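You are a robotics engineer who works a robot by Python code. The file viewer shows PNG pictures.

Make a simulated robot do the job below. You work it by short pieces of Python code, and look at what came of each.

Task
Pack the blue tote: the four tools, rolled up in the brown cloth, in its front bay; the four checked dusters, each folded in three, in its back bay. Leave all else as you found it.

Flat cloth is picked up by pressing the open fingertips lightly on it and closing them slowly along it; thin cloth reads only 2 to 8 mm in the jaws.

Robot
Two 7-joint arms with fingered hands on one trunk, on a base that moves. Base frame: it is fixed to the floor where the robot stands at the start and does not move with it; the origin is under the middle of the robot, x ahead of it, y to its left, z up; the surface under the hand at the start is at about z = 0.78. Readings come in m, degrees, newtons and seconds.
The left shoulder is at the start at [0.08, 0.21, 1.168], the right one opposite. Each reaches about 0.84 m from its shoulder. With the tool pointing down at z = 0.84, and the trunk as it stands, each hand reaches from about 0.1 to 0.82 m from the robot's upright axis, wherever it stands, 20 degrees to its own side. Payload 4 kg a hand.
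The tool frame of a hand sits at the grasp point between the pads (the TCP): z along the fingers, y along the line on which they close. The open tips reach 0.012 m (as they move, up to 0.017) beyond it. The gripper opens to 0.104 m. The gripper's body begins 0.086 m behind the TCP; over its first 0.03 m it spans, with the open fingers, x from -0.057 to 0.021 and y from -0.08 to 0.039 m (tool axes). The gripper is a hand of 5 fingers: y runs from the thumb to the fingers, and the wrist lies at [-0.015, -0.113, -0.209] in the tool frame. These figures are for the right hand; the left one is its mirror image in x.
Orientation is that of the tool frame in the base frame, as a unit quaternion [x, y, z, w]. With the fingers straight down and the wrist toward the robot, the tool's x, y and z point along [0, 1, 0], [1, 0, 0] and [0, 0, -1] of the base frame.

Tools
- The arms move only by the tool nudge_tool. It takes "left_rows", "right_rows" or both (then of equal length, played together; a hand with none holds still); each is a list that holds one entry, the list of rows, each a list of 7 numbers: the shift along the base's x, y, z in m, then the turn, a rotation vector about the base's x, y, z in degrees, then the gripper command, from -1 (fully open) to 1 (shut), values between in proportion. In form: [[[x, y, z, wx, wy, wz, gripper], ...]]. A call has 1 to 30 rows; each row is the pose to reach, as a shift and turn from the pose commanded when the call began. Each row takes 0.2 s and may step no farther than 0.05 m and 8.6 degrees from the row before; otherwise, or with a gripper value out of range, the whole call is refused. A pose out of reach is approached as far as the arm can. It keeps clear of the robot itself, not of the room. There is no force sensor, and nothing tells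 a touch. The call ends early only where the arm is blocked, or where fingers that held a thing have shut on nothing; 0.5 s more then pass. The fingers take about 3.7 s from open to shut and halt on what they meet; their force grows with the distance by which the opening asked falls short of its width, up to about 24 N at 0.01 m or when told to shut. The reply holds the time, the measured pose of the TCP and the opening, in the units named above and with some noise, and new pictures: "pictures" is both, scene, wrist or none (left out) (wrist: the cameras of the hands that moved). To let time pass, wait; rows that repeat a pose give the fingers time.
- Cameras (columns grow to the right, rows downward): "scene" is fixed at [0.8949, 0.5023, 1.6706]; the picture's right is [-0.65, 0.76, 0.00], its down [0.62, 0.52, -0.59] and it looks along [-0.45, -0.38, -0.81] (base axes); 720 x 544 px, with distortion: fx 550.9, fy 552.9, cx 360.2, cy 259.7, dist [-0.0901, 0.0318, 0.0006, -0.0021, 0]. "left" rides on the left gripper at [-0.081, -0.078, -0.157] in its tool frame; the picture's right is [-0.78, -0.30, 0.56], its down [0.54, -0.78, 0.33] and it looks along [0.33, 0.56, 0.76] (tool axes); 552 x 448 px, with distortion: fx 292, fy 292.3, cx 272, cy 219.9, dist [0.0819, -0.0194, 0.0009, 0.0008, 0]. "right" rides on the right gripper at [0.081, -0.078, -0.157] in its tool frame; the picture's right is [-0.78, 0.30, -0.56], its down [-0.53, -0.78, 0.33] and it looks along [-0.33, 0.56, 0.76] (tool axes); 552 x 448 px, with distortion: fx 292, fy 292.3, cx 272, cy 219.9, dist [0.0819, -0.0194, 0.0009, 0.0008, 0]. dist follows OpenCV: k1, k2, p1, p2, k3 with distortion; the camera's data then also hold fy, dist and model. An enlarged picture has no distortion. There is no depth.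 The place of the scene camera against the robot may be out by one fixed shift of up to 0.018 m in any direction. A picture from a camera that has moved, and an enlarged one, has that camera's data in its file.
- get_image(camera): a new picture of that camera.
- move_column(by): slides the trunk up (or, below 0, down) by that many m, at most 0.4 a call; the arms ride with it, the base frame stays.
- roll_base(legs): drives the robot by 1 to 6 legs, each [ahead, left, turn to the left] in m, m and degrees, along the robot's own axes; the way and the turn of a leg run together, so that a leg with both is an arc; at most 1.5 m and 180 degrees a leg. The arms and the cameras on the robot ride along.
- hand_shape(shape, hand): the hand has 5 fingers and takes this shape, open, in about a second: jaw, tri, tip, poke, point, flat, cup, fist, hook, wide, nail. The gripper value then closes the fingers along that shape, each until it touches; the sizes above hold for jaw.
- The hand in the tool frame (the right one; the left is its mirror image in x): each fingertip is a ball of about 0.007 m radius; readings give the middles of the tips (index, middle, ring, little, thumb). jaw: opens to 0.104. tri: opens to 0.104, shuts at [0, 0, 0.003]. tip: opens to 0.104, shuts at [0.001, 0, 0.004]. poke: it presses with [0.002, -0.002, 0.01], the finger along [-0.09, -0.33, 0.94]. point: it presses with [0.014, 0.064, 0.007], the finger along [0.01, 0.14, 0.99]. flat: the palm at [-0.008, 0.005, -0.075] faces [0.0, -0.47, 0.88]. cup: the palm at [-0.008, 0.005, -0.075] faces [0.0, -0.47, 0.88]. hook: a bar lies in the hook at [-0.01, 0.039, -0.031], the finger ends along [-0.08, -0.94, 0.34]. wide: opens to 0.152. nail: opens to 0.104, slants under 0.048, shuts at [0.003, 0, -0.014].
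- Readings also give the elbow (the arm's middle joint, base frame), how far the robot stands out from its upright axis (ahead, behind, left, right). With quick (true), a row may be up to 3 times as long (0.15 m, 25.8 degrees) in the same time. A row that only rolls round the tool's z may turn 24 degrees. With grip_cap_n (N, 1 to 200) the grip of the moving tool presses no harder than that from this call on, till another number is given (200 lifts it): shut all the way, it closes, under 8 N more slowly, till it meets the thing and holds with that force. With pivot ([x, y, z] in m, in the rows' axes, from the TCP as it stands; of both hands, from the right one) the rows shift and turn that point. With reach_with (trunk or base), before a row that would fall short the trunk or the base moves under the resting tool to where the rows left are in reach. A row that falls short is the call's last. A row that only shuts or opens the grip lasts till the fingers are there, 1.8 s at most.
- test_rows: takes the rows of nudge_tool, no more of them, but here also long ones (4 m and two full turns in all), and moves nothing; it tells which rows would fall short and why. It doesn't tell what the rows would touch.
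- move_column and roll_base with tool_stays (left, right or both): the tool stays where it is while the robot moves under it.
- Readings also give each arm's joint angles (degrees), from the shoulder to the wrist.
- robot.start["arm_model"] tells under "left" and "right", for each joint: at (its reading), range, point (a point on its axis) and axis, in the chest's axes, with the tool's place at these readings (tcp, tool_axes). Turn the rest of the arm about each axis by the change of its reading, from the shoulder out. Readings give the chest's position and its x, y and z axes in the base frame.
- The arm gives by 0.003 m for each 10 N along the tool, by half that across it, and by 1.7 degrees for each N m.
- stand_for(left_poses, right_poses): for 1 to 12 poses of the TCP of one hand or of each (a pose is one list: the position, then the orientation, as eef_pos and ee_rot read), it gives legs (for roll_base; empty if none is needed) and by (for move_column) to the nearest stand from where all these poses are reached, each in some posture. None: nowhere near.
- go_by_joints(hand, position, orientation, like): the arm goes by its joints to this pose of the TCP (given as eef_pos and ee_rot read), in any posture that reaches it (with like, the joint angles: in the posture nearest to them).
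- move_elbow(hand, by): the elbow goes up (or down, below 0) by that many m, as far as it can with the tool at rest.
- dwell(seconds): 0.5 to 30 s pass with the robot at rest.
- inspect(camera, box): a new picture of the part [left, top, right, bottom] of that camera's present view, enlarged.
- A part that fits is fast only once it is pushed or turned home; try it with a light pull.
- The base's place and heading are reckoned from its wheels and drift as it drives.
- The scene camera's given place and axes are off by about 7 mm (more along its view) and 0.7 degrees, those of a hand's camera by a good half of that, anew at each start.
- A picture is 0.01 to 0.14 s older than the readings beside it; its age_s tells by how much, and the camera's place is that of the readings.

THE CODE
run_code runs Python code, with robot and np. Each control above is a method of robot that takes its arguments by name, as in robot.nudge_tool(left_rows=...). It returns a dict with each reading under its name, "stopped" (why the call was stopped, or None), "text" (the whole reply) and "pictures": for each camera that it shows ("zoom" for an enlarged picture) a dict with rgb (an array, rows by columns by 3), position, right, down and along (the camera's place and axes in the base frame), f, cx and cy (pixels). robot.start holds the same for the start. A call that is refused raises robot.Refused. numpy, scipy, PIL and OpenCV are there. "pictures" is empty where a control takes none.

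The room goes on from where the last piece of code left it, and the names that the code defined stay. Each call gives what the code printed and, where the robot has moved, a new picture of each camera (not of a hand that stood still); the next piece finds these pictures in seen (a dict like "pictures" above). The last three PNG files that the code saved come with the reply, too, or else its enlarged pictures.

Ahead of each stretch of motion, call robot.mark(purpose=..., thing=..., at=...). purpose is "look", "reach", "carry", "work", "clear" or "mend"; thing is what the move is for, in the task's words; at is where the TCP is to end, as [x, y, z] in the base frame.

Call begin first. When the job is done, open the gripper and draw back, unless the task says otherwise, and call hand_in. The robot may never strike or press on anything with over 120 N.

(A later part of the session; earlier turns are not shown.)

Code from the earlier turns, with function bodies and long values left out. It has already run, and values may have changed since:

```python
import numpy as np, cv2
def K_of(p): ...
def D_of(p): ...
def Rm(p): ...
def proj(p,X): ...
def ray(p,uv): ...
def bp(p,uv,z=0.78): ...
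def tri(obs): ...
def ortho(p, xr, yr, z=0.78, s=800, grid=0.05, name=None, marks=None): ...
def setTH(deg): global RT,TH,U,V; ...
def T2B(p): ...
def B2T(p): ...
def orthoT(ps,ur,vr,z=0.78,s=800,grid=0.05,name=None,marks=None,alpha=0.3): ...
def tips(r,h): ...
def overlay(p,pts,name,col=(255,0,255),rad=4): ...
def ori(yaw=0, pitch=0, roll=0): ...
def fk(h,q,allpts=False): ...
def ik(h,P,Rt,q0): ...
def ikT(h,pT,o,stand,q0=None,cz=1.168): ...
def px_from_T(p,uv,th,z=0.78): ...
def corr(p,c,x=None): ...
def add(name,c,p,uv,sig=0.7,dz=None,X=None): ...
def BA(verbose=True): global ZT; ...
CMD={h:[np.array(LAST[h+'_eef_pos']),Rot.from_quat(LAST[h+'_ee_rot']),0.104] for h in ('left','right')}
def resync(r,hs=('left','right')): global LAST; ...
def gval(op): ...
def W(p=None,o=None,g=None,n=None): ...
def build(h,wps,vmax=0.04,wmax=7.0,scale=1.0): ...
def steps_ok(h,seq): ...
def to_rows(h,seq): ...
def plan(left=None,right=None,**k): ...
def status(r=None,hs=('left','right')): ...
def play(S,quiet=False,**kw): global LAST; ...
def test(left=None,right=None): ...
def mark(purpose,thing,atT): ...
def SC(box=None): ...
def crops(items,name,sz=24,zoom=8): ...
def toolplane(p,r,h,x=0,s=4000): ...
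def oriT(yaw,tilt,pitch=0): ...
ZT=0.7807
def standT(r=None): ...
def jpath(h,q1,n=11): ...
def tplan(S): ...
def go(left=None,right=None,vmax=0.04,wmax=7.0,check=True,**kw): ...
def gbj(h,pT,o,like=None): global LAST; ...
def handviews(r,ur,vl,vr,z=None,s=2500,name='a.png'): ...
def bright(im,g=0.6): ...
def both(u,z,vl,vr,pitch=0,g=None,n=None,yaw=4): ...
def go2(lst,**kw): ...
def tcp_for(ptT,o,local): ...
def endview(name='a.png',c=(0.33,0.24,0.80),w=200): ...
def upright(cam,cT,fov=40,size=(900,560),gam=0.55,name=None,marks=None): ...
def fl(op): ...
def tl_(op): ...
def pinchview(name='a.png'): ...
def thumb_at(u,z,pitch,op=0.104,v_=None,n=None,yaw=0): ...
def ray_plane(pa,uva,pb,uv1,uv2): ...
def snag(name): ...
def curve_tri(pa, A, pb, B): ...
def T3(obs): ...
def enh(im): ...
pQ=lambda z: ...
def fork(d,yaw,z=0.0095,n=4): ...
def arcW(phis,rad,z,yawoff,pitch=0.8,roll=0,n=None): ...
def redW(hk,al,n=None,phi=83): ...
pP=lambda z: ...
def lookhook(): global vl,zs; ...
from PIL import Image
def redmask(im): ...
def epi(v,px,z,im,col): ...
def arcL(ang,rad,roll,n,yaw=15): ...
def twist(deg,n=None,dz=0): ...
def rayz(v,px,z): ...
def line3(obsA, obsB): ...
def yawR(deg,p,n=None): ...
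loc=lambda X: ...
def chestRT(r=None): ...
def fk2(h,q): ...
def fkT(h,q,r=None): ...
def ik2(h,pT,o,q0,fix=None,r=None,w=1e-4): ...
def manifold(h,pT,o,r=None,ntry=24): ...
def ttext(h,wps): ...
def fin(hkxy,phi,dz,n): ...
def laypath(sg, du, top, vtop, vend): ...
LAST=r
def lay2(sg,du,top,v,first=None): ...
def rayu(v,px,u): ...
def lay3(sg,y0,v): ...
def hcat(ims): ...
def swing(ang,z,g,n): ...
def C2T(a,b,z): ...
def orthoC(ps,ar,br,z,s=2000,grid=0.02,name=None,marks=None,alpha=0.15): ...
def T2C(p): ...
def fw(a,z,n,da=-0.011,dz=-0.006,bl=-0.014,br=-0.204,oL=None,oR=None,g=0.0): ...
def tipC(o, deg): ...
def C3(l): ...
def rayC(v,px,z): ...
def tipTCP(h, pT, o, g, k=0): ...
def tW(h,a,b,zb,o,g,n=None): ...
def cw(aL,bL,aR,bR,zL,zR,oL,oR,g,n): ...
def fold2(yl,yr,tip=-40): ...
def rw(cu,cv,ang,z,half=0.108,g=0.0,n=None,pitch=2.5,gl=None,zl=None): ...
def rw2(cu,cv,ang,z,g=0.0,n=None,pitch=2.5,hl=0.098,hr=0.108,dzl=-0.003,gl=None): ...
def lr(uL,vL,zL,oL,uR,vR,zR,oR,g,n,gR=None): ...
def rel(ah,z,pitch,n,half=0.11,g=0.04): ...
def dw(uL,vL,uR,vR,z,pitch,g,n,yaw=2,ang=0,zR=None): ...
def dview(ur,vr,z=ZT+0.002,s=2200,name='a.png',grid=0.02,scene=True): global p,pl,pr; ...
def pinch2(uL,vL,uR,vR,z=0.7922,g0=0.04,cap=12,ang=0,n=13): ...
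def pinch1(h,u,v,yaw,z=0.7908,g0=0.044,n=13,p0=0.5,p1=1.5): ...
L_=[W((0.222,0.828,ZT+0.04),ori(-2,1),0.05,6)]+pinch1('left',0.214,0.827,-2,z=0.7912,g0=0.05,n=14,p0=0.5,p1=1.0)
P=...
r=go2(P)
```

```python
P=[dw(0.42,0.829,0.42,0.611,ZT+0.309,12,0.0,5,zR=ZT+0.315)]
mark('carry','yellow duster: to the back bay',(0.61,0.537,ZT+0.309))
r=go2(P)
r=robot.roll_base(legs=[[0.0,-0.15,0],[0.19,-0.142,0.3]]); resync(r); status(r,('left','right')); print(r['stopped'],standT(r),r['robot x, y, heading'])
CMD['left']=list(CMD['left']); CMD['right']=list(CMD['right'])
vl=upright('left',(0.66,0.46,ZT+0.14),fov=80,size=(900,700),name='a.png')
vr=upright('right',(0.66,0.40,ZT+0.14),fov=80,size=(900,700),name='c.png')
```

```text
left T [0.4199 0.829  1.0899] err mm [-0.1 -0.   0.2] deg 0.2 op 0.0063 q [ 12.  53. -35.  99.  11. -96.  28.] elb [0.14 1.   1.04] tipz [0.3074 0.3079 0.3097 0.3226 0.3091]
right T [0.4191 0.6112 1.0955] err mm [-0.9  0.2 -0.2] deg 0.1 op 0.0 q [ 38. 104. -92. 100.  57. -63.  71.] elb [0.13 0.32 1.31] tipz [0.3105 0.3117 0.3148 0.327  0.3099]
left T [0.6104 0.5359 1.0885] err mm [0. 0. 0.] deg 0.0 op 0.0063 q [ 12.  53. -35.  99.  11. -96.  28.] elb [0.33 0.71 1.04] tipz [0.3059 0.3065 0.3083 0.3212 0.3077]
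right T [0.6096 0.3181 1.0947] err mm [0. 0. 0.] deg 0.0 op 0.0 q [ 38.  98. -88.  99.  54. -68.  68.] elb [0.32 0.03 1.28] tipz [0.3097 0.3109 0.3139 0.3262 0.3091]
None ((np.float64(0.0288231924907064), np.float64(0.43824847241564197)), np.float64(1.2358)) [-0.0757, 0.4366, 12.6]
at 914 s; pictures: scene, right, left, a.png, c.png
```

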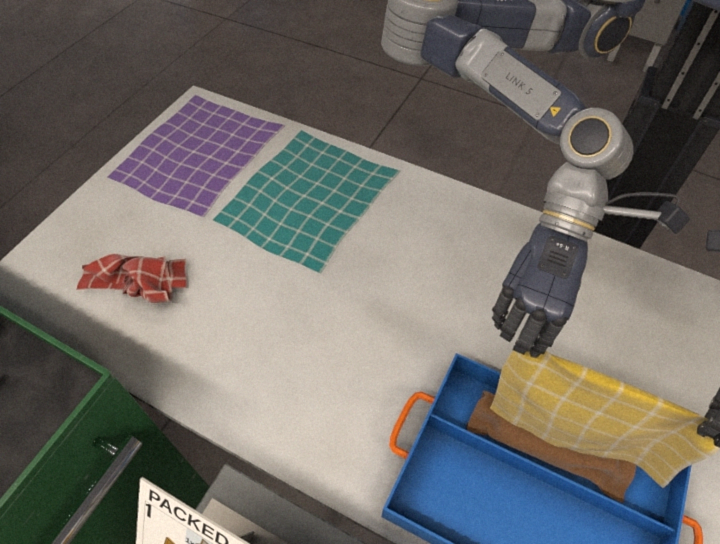

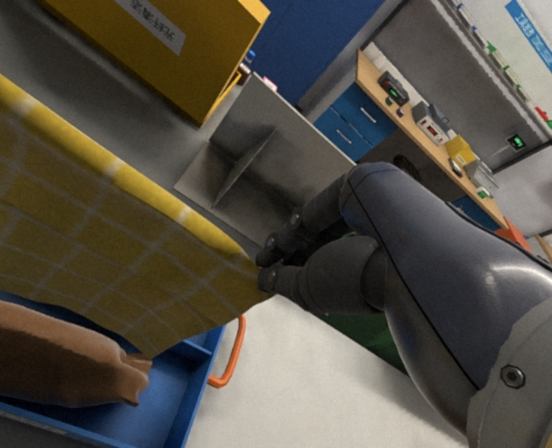

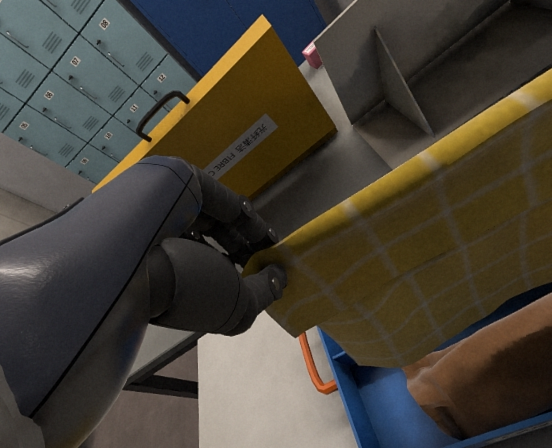

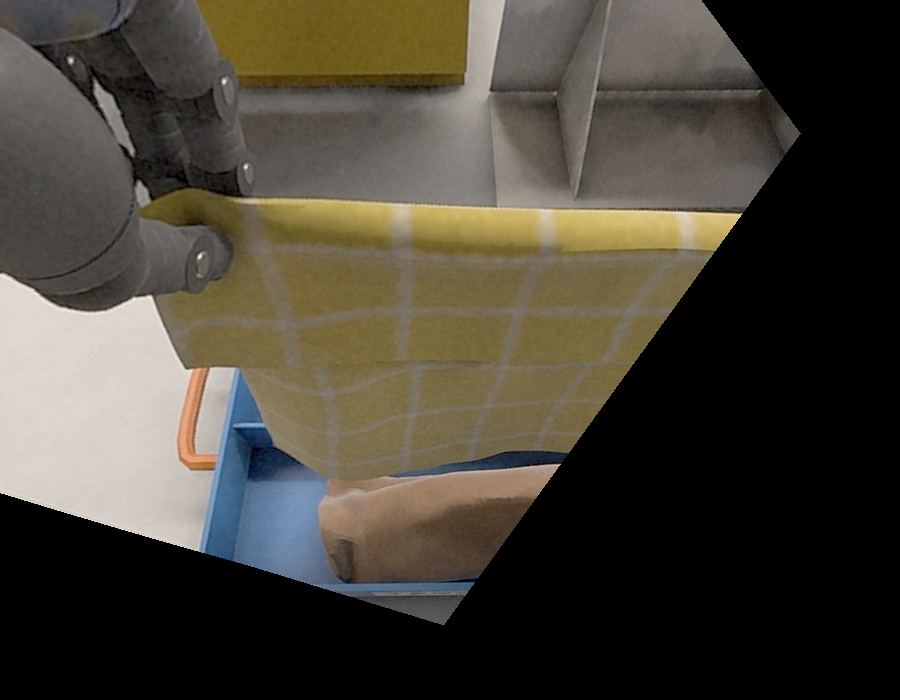

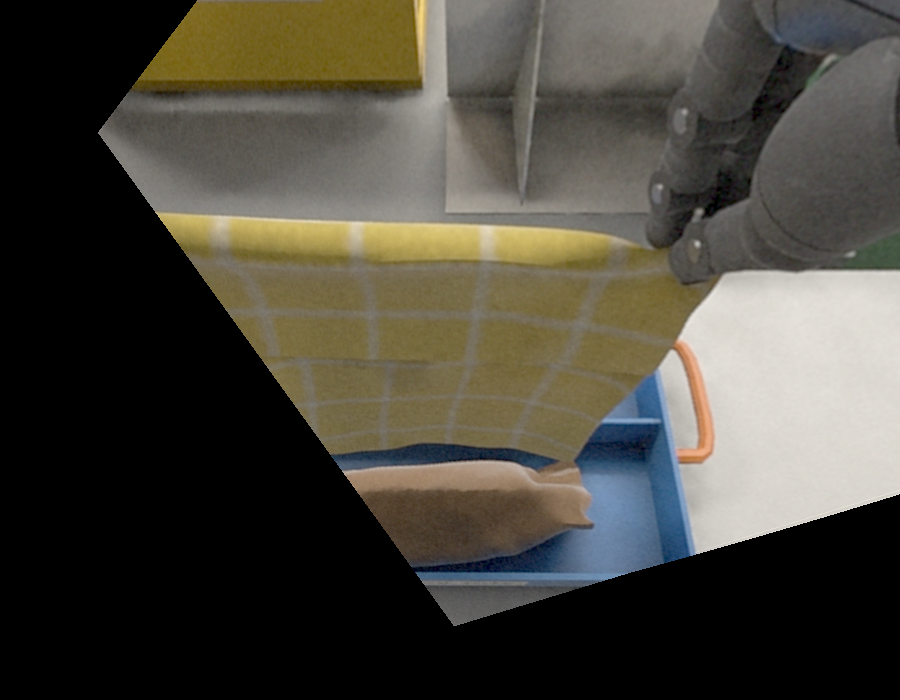

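```python
z=SC([470,330,720,519]); Image.fromarray(z['rgb']).save('c.png')
p=SC()
print('R bottom',T3([(vr,(572,462)),(p,(491,412))]))
print('L bottom',T3([(vl,(273,445)),(p,(664,487))]))
for nm,v,px in (('short L',vl,(187,368)),('short mid',vl,(480,362)),('short mid',vr,(400,362)),('short R',vr,(648,372)),('apex',vl,(400,210)),('apex',vl,(690,220)),('apex',vr,(490,232))):
    print(nm,[np.round(np.array(rayu(v,px,u_))-[0,0,ZT],3) for u_ in (0.605,0.61,0.615)])
pl=corr(robot.get_image(camera='left')['pictures']['left'],'left'); pr=corr(robot.get_image(camera='right')['pictures']['right'],'right')
A=orthoT([pl],(0.48,0.85),(0.5,0.70),z=0.842,s=2400,grid=0.02,alpha=0.15); B=orthoT([pr],(0.48,0.85),(0.16,0.36),z=0.842,s=2400,grid=0.02,alpha=0.15)
Image.fromarray(bright(np.hstack([A,B]),0.7)).save('a.png')
```

```text
R bottom (array([0.6041, 0.3173, 0.0797]), array([0.0049, 0.0049]))
L bottom (array([0.6099, 0.5789, 0.1065]), array([0.0033, 0.0033]))
short L [array([0.605, 0.577, 0.229]), array([0.61 , 0.583, 0.219]), array([0.615, 0.588, 0.209])]
short mid [array([0.605, 0.447, 0.232]), array([0.61 , 0.447, 0.222]), array([0.615, 0.446, 0.212])]
short mid [array([0.605, 0.423, 0.23 ]), array([0.61 , 0.424, 0.221]), array([0.615, 0.425, 0.211])]
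short R [array([0.605, 0.304, 0.222]), array([0.61 , 0.3  , 0.212]), array([0.615, 0.296, 0.201])]
apex [array([0.605, 0.475, 0.327]), array([0.61 , 0.475, 0.322]), array([0.615, 0.476, 0.317])]
apex [array([0.605, 0.391, 0.322]), array([0.61 , 0.387, 0.316]), array([0.615, 0.384, 0.311])]
apex [array([0.605, 0.387, 0.322]), array([0.61 , 0.386, 0.316]), array([0.615, 0.386, 0.31 ])]
at 916 s; pictures: c.png, a.png
```

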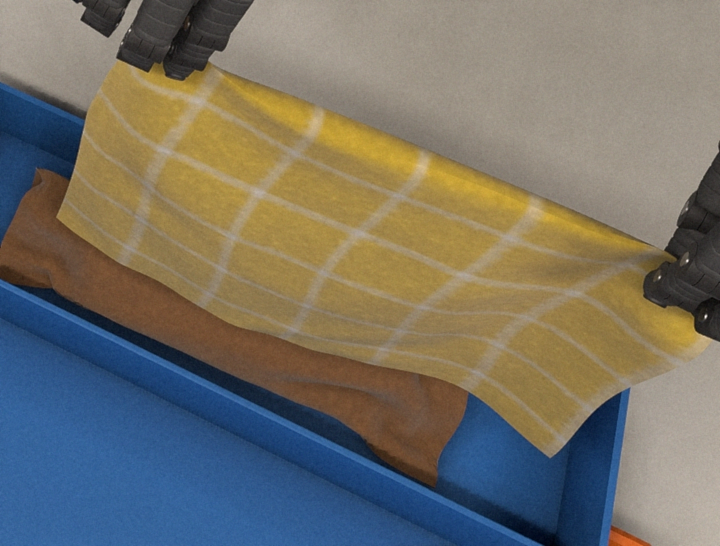

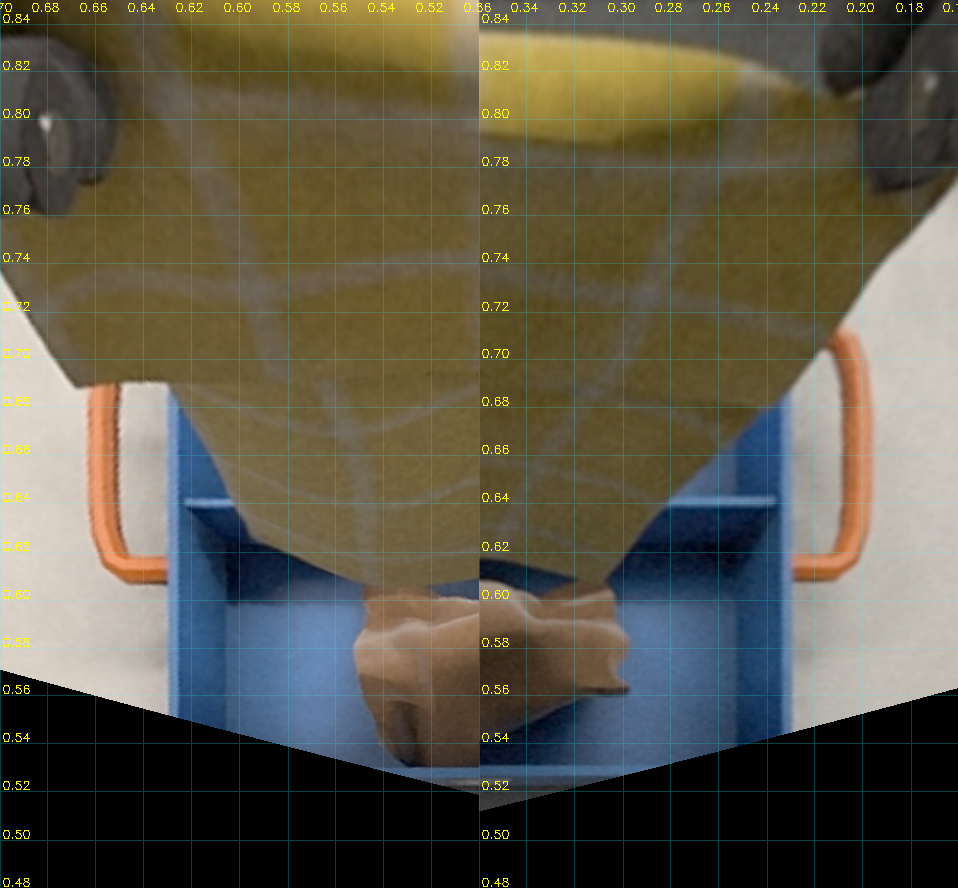

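```python
DV=dict(vL=0.536,vR=0.318,dL=0.018,dR=-0.004,zf=0.785)
def aw(u,h,pitch,n,k=0.0,g=0.0,duL=0.0,duR=0.0,dv=0.0):
    # apex at u, h over the bed; k=0 hanging (offset vertical), k=1 lying (offset along +u)
    dL,dR=DV['dL'],DV['dR']
    return dw(u+k*(dL+0.004)+duL,DV['vL']+dv,u+k*(dR+0.004)+duR,DV['vR']-dv,DV['zf']+h-(1-k)*dL,pitch,g,n,zR=DV['zf']+h-(1-k)*dR)
P=[aw(0.645,0.305,12,5),aw(0.670,0.285,12,4),aw(0.675,0.236,12,6)]
Q=[aw(0.682,0.222,12,2),aw(0.705,0.205,12,3),aw(0.785,0.125,14,9),aw(0.788,0.11,14,2),aw(0.768,0.092,12,3,k=0.1),aw(0.692,0.025,4,8,k=0.85),aw(0.682,0.016,2,3,k=1)]
print(ttext('left',[a for a,b in P+Q]),ttext('right',[b for a,b in P+Q]))
mark('carry','yellow duster: to the back bay',P[-1][0]['p'])
r=go2(P)
z=SC([450,350,706,544]); Image.fromarray(z['rgb']).save('c.png')
vl=upright('left',(0.68,0.47,ZT+0.08),fov=70,size=(900,700),name='a.png')
vr=upright('right',(0.68,0.39,ZT+0.08),fov=70,size=(900,700),name='b.png')
```

```text
(45, 'every row is in reach') (45, 'every row is in reach')
left T [0.6737 0.5368 1.0036] err mm [-1.3  0.8  0.6] deg 0.2 op 0.0063 q [ 11.  48. -36.  83.   7. -76.  26.] elb [0.31 0.7  1.02] tipz [0.2211 0.2216 0.2234 0.2363 0.2228]
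right T [0.6735 0.3192 1.0258] err mm [-1.5  1.2  0.8] deg 0.1 op 0.0 q [ 32.  90. -95.  84.  47. -57.  65.] elb [0.35 0.05 1.23] tipz [0.2408 0.242  0.2451 0.2573 0.2402]
at 920 s; pictures: scene, right, left, c.png, a.png, b.png
```

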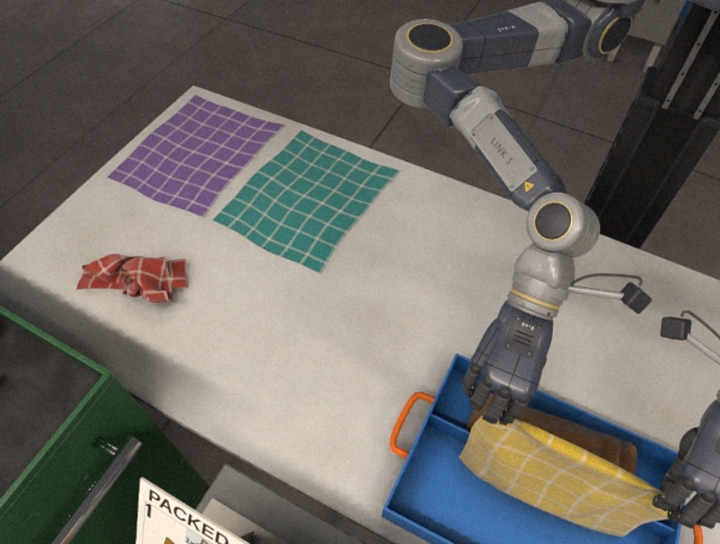

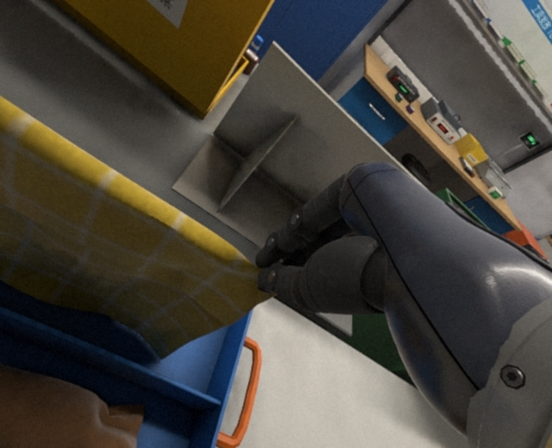

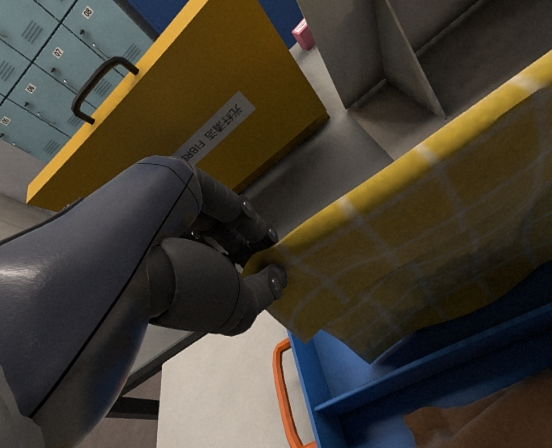

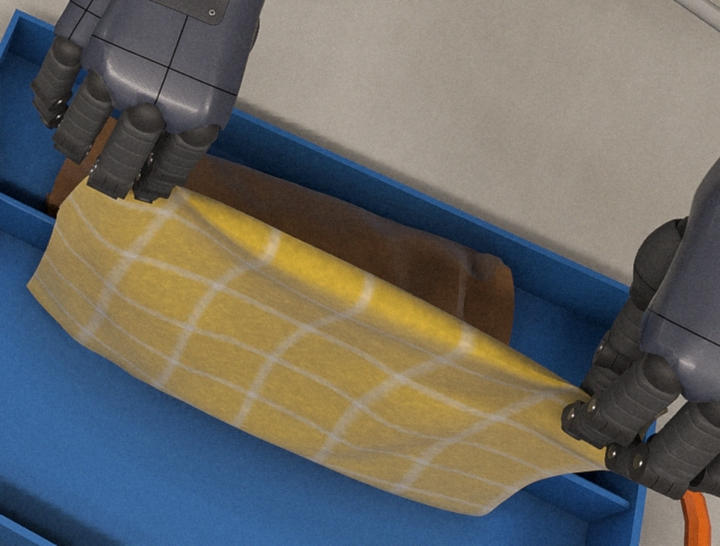

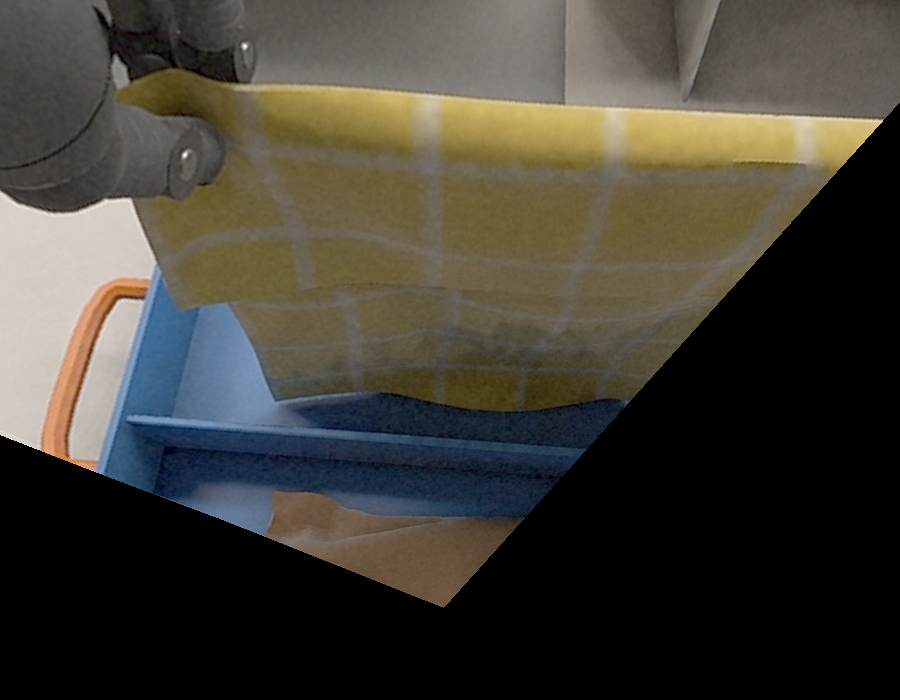

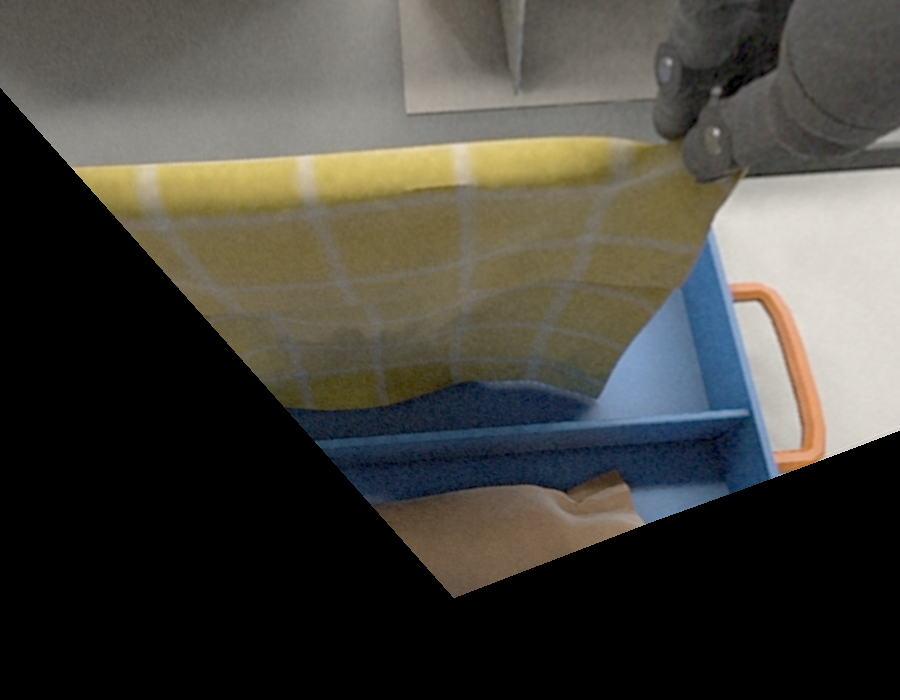

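```python
print('L',T3([(vl,(275,402)),(z,(487,515))]),'R',T3([(vr,(598,400)),(z,(28,285))]))
Q1=[aw(0.681,0.222,12,2,dv=0.001),aw(0.703,0.205,12,3,dv=0.001),aw(0.783,0.125,14,10,dv=0.001)]
mark('work','yellow duster: lay the first third',Q1[-1][0]['p'])
r=go2(Q1)
z=SC([420,380,680,544]); Image.fromarray(z['rgb']).save('c.png')
vl=upright('left',(0.73,0.47,ZT+0.03),fov=75,size=(900,700),name='a.png')
vr=upright('right',(0.73,0.39,ZT+0.03),fov=75,size=(900,700),name='b.png')
```

```text
L (array([0.6685, 0.5713, 0.0165]), array([0.0046, 0.0046])) R (array([0.6687, 0.3039, 0.0143]), array([0.0026, 0.0026]))
left T [0.782  0.5381 0.8923] err mm [-1.   1.1  0.3] deg 0.1 op 0.0063 q [  3.  55. -36.  42.   7. -43.  28.] elb [0.34 0.67 1.05] tipz [0.1102 0.1107 0.1123 0.1251 0.1114]
right T [0.7824 0.3181 0.9143] err mm [-0.6  1.1  0.3] deg 0.2 op 0.0 q [ 15.  77. -99.  45.  45. -34.  55.] elb [0.38 0.13 1.17] tipz [0.1296 0.1307 0.1335 0.1458 0.1286]
at 924 s; pictures: scene, right, left, c.png, a.png, b.png
```

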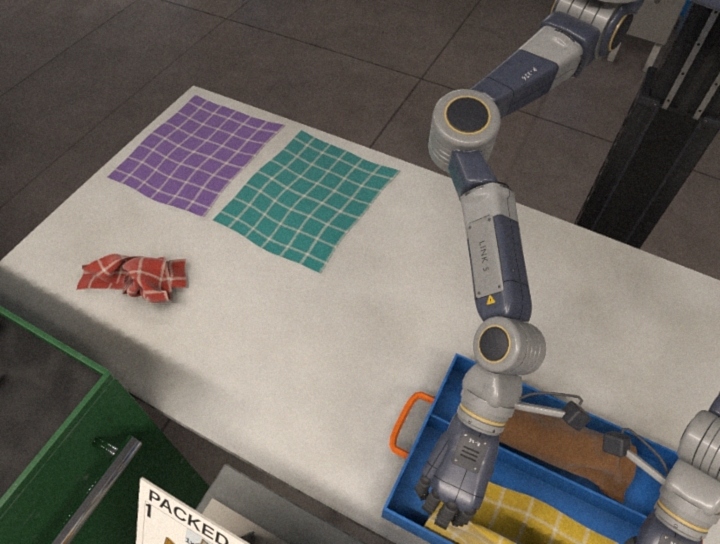

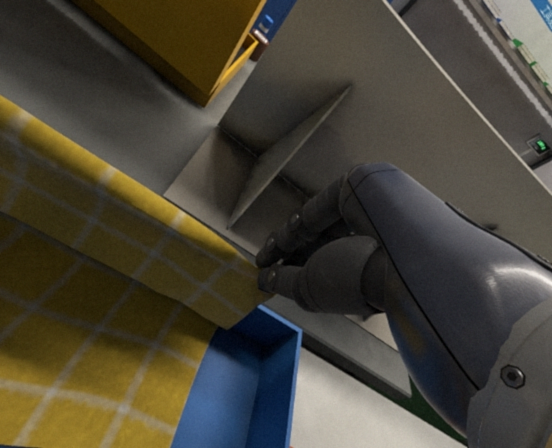

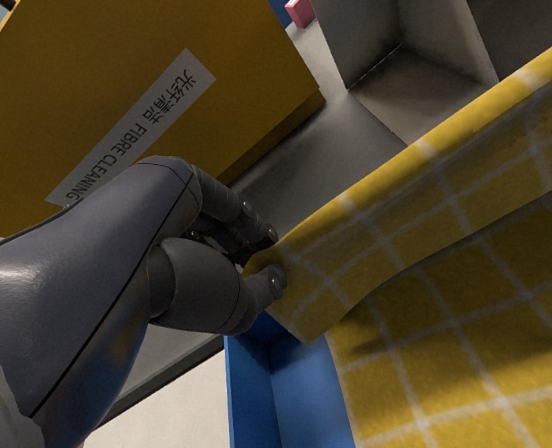

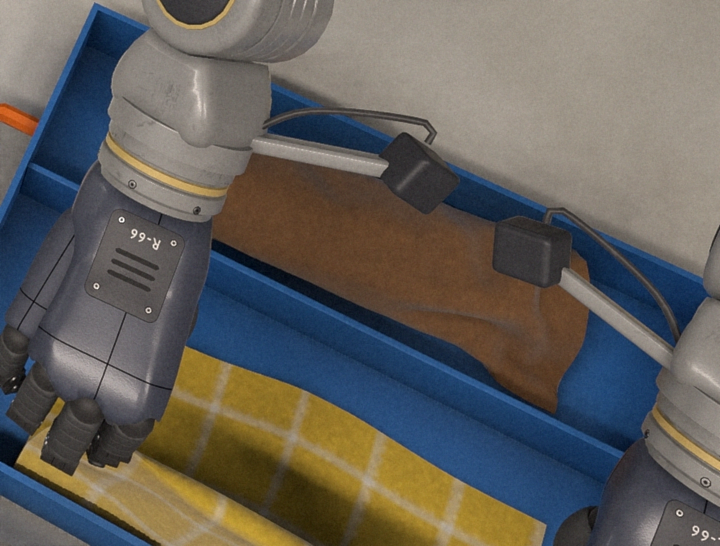

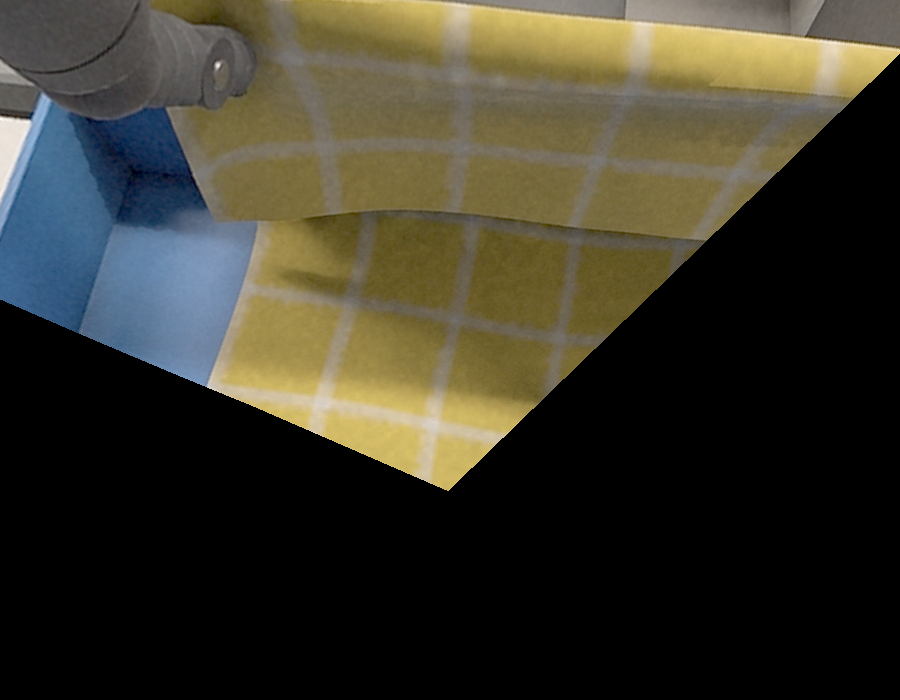

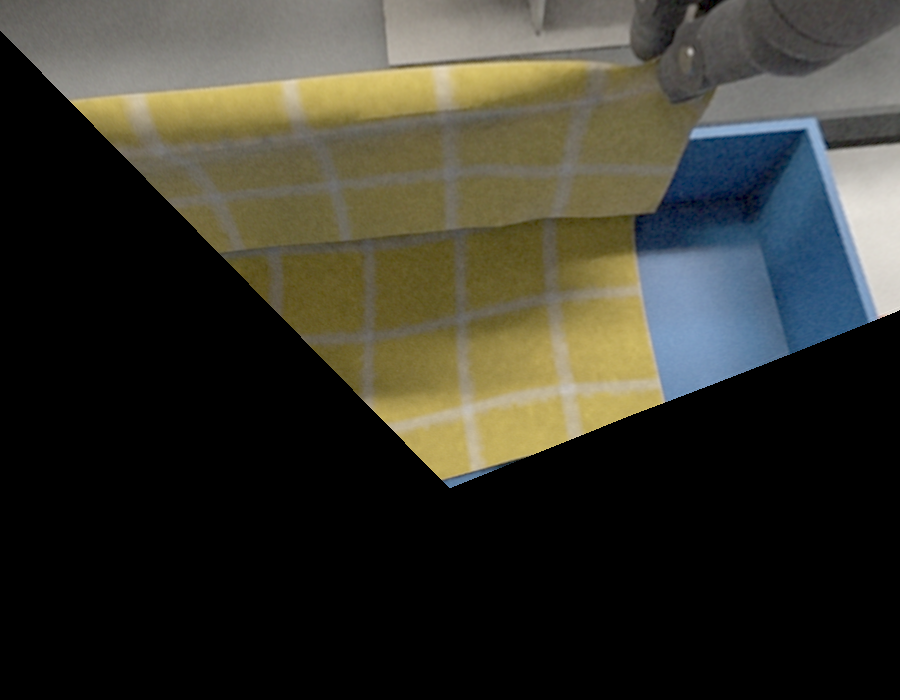

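```python
def bayview(z=0.788,name='a.png',ur=(0.62,0.84),vr=(0.21,0.65),s=2400,which=('l','r','s')):
    global pl,pr,ps_
    pl=corr(robot.get_image(camera='left')['pictures']['left'],'left'); pr=corr(robot.get_image(camera='right')['pictures']['right'],'right'); ps_=SC([380,350,700,544])
    d={'l':pl,'r':pr,'s':ps_}
    ims=[orthoT([d[k]],ur,vr,z=z,s=s,grid=0.02,alpha=0.15) for k in which]
    Image.fromarray(bright(np.vstack(ims),0.75)).save(name)
bayview(s=2000)
```

```text
at 924 s; pictures: a.png
```

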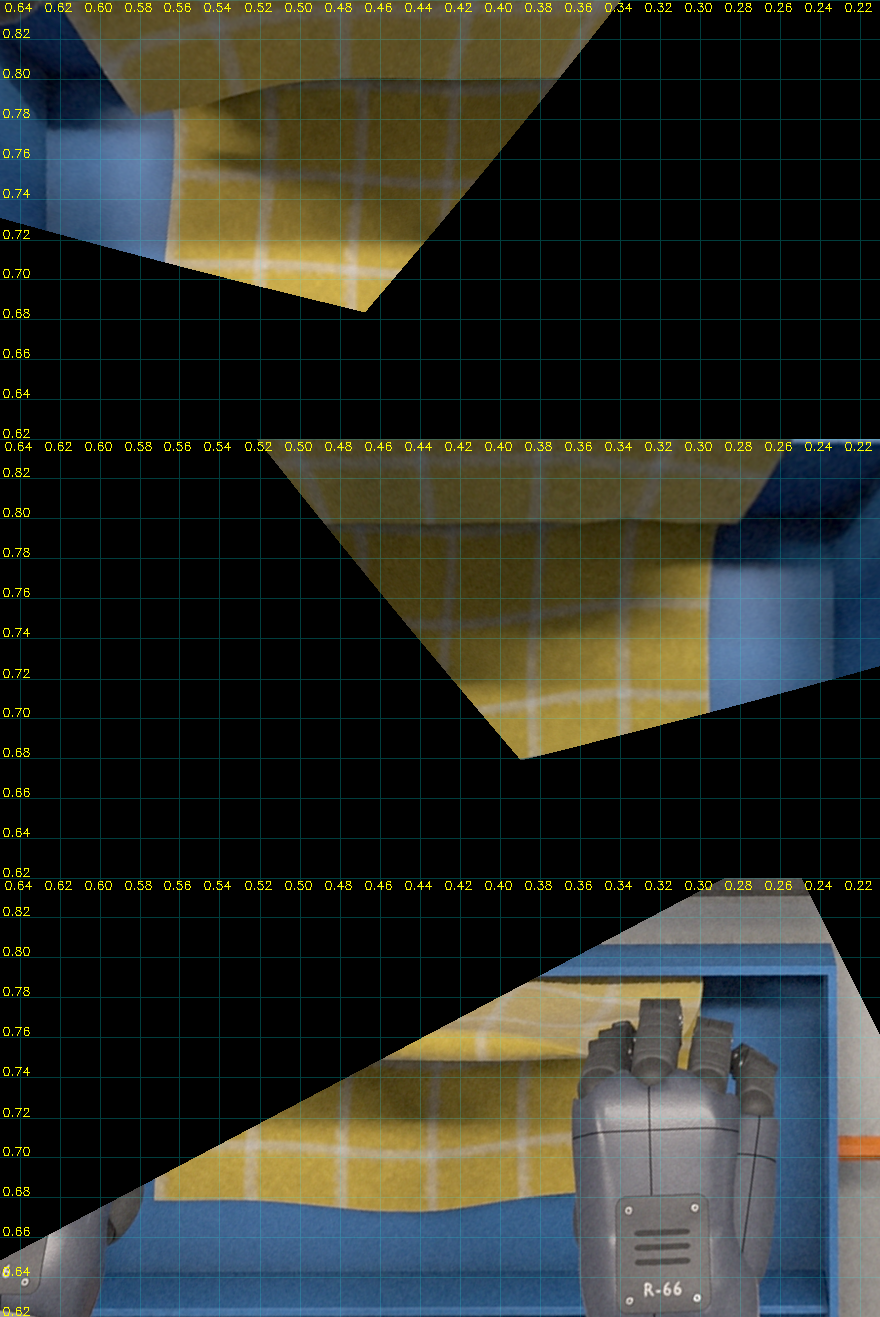

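```python
Q2=[aw(0.788,0.108,14,3,dv=0.001),aw(0.780,0.096,13,2,k=0.05,dv=0.001),aw(0.735,0.058,8,6,k=0.4,dv=0.001)]
Q3=[aw(0.695,0.026,5,5,k=0.85,dv=0.001),aw(0.684,0.017,4,3,k=1,dv=0.001)]
print([np.round(w['p'],3) for w in Q3[-1]])
mark('work','yellow duster: fold the other two thirds over',Q3[-1][0]['p'])
r=go2(Q2)
z=SC([420,380,680,544]); Image.fromarray(z['rgb']).save('c.png')
vl=upright('left',(0.73,0.47,ZT+0.03),fov=75,size=(900,600),name='a.png')
vr=upright('right',(0.73,0.39,ZT+0.03),fov=75,size=(900,600),name='b.png')
```

```text
[array([0.706, 0.537, 0.802]), array([0.684, 0.317, 0.802])]
left T [0.7426 0.5382 0.8324] err mm [-1.2  1.2  0.2] deg 0.3 op 0.0063 q [  3.  49. -36.  43.   7. -44.  28.] elb [0.32 0.67 1.03] tipz [0.0491 0.0499 0.0519 0.0647 0.0517]
right T [0.7338 0.3182 0.8458] err mm [-1.2  1.2  0.4] deg 0.3 op 0.0 q [  18.   71. -101.   49.   41.  -36.   59.] elb [0.37 0.12 1.14] tipz [0.0604 0.0618 0.0651 0.0774 0.0605]
at 928 s; pictures: scene, right, left, c.png, a.png, b.png
```

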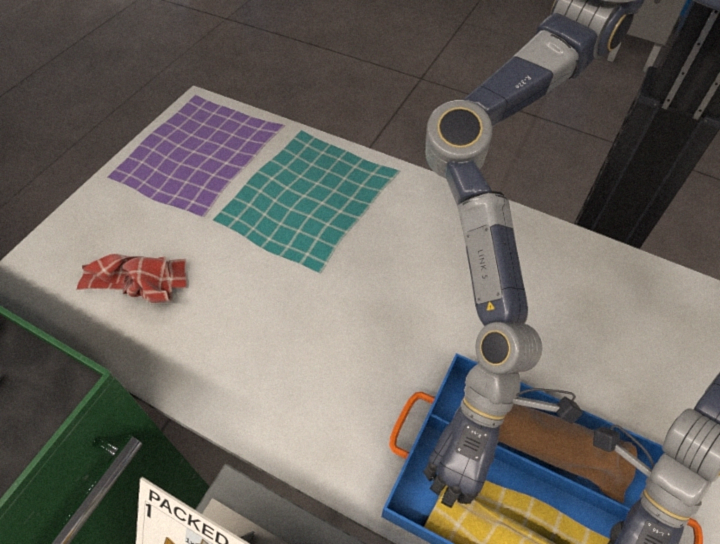

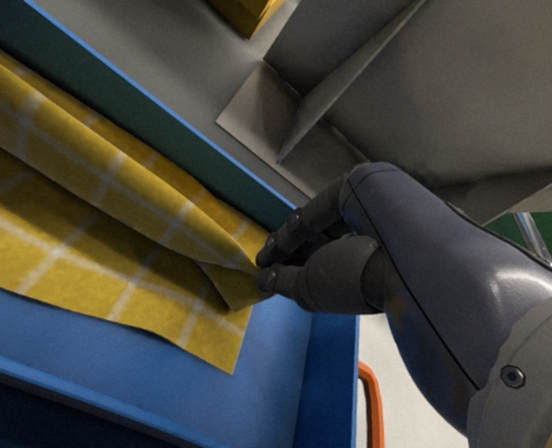

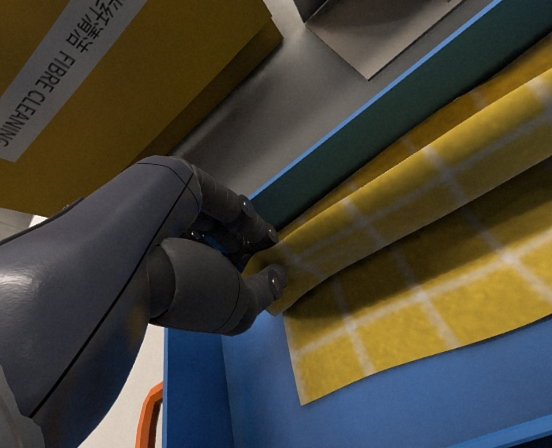

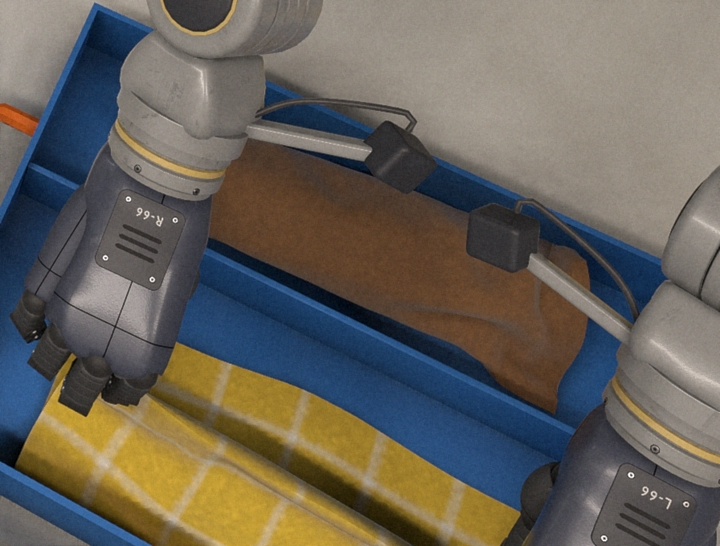

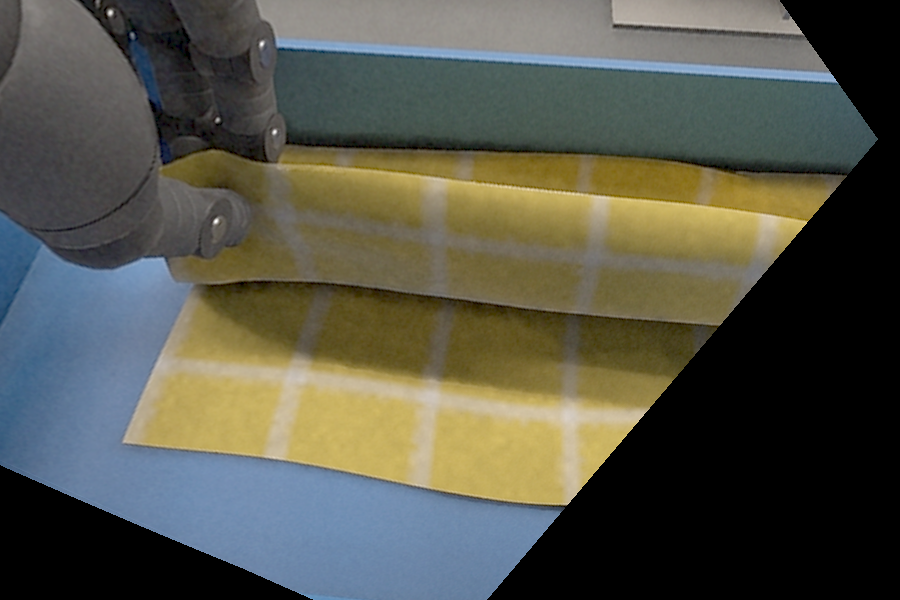

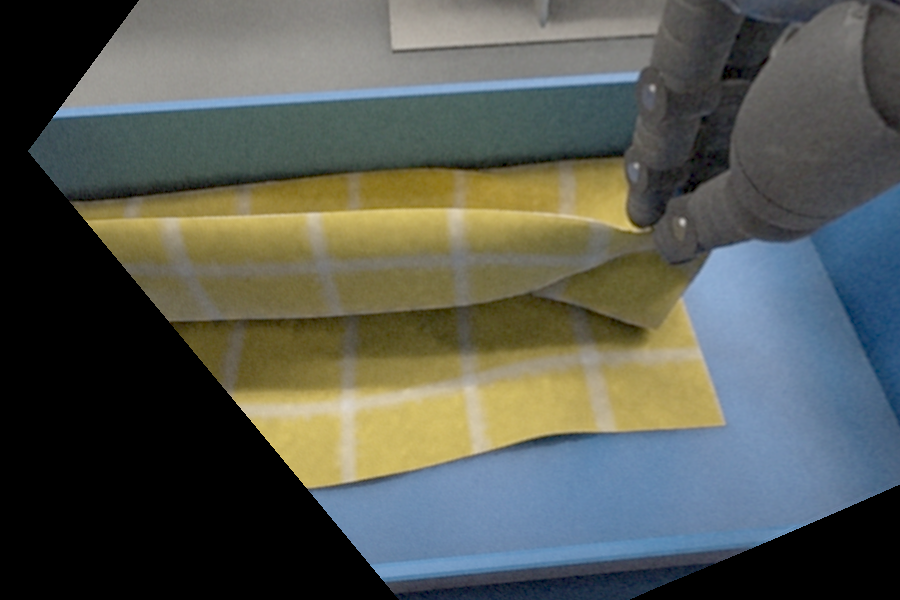

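```python
Q3=[aw(0.693,0.028,5,5,k=0.85,dv=0.001),aw(0.680,0.019,3,3,k=1,dv=0.001)]
r=go2(Q3)
z=SC([420,380,680,544]); Image.fromarray(z['rgb']).save('c.png')
vl=upright('left',(0.72,0.47,ZT+0.015),fov=75,size=(900,600),name='a.png')
vr=upright('right',(0.72,0.39,ZT+0.015),fov=75,size=(900,600),name='b.png')
```

```text
left T [0.7007 0.5381 0.8048] err mm [-1.3  1.1  0.8] deg 0.3 op 0.0059 q [  6.  44. -38.  50.   8. -50.  28.] elb [0.3  0.68 1.01] tipz [0.0206 0.0216 0.0239 0.0367 0.0244]
right T [0.6788 0.3186 0.8045] err mm [-1.2  1.6  0.5] deg 0.1 op 0.0 q [  22.   67. -104.   57.   38.  -40.   63.] elb [0.35 0.11 1.12] tipz [0.0185 0.0201 0.0237 0.0358 0.0196]
at 930 s; pictures: scene, right, left, c.png, a.png, b.png
```

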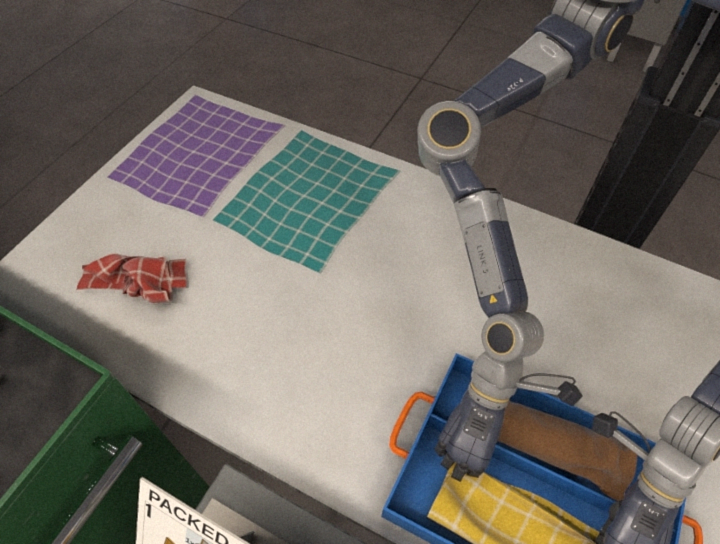

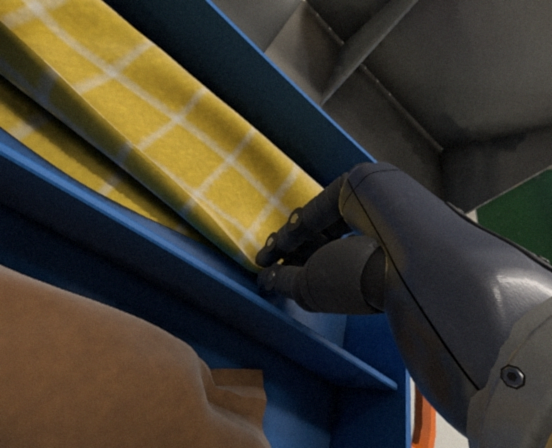

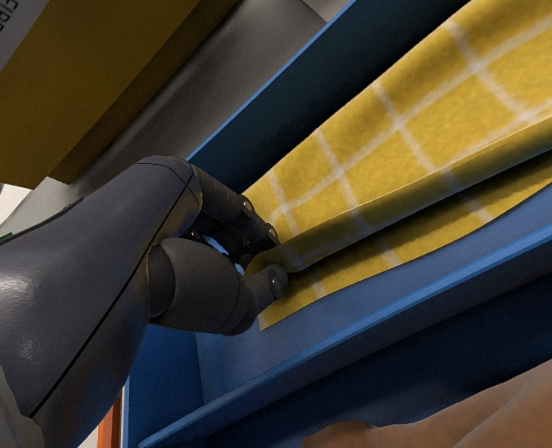

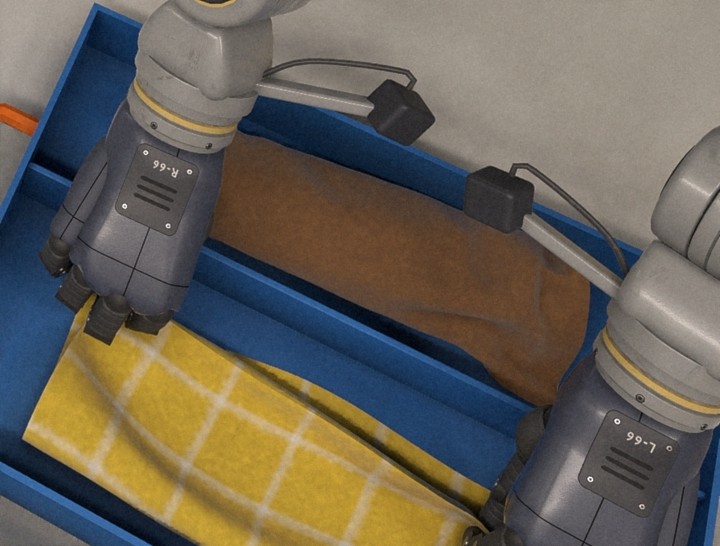

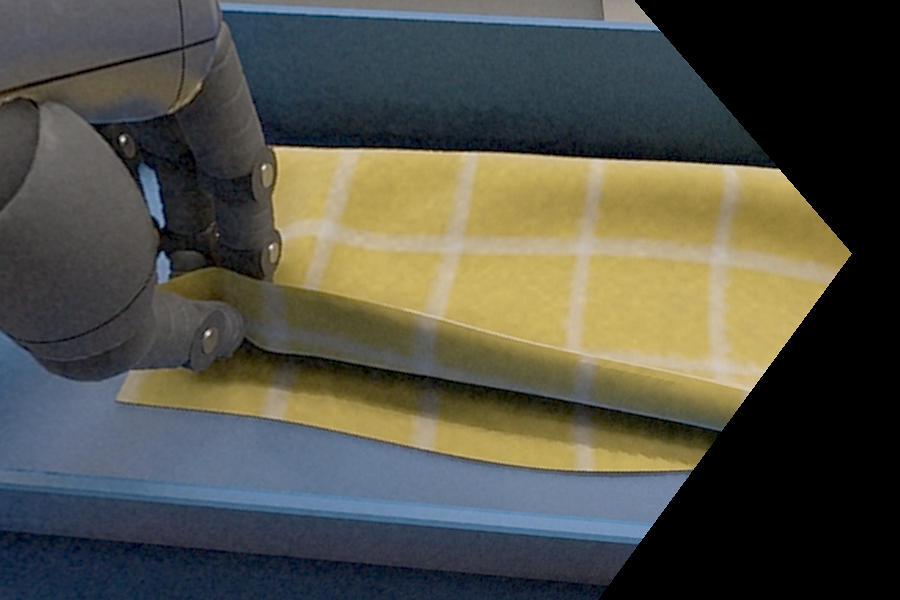

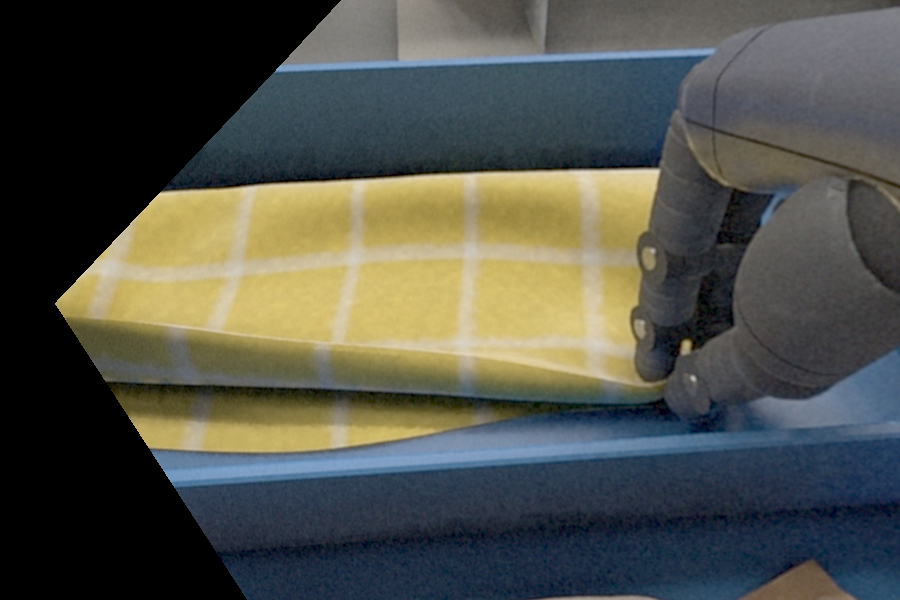

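```python
def w_(u,v,z,yaw,pitch,g,n): return W((u,v,z),ori(yaw,pitch),g,n)
L_=[w_(0.696,0.537,0.804,-2,3,0.0,2),w_(0.698,0.537,0.806,-2,3,0.022,4),w_(0.684,0.539,0.822,-2,3,0.022,3),w_(0.678,0.542,0.850,-2,4,0.024,3),w_(0.66,0.545,0.905,-2,6,0.04,4)]
R_=[w_(0.681,0.317,0.805,2,3,0.0,2),w_(0.686,0.317,0.812,2,3,0.018,4),w_(0.686,0.315,0.826,2,3,0.020,3),w_(0.682,0.312,0.852,2,4,0.024,3),w_(0.66,0.310,0.905,2,6,0.04,4)]
mark('clear','yellow duster: let go',L_[-1]['p'])
r=go(left=L_,right=R_)
bayview(z=0.792,s=2000)
vl=upright('left',(0.72,0.47,ZT+0.015),fov=70,size=(900,600),name='b.png')
vr=upright('right',(0.72,0.39,ZT+0.015),fov=70,size=(900,600),name='c.png')
```

```text
left T [0.6588 0.5466 0.9061] err mm [-1.2  1.6  1.1] deg 0.4 op 0.0389 q [ 12.  39. -38.  77.   6. -68.  26.] elb [0.27 0.7  0.99] tipz [0.1236 0.1248 0.1283 0.1408 0.1189]
right T [0.6589 0.3112 0.9062] err mm [-1.1  1.2  1.2] deg 0.2 op 0.0392 q [  31.   77. -101.   77.   40.  -51.   65.] elb [0.34 0.06 1.17] tipz [0.1239 0.1238 0.1283 0.1407 0.12  ]
at 933 s; pictures: scene, right, left, a.png, b.png, c.png
```

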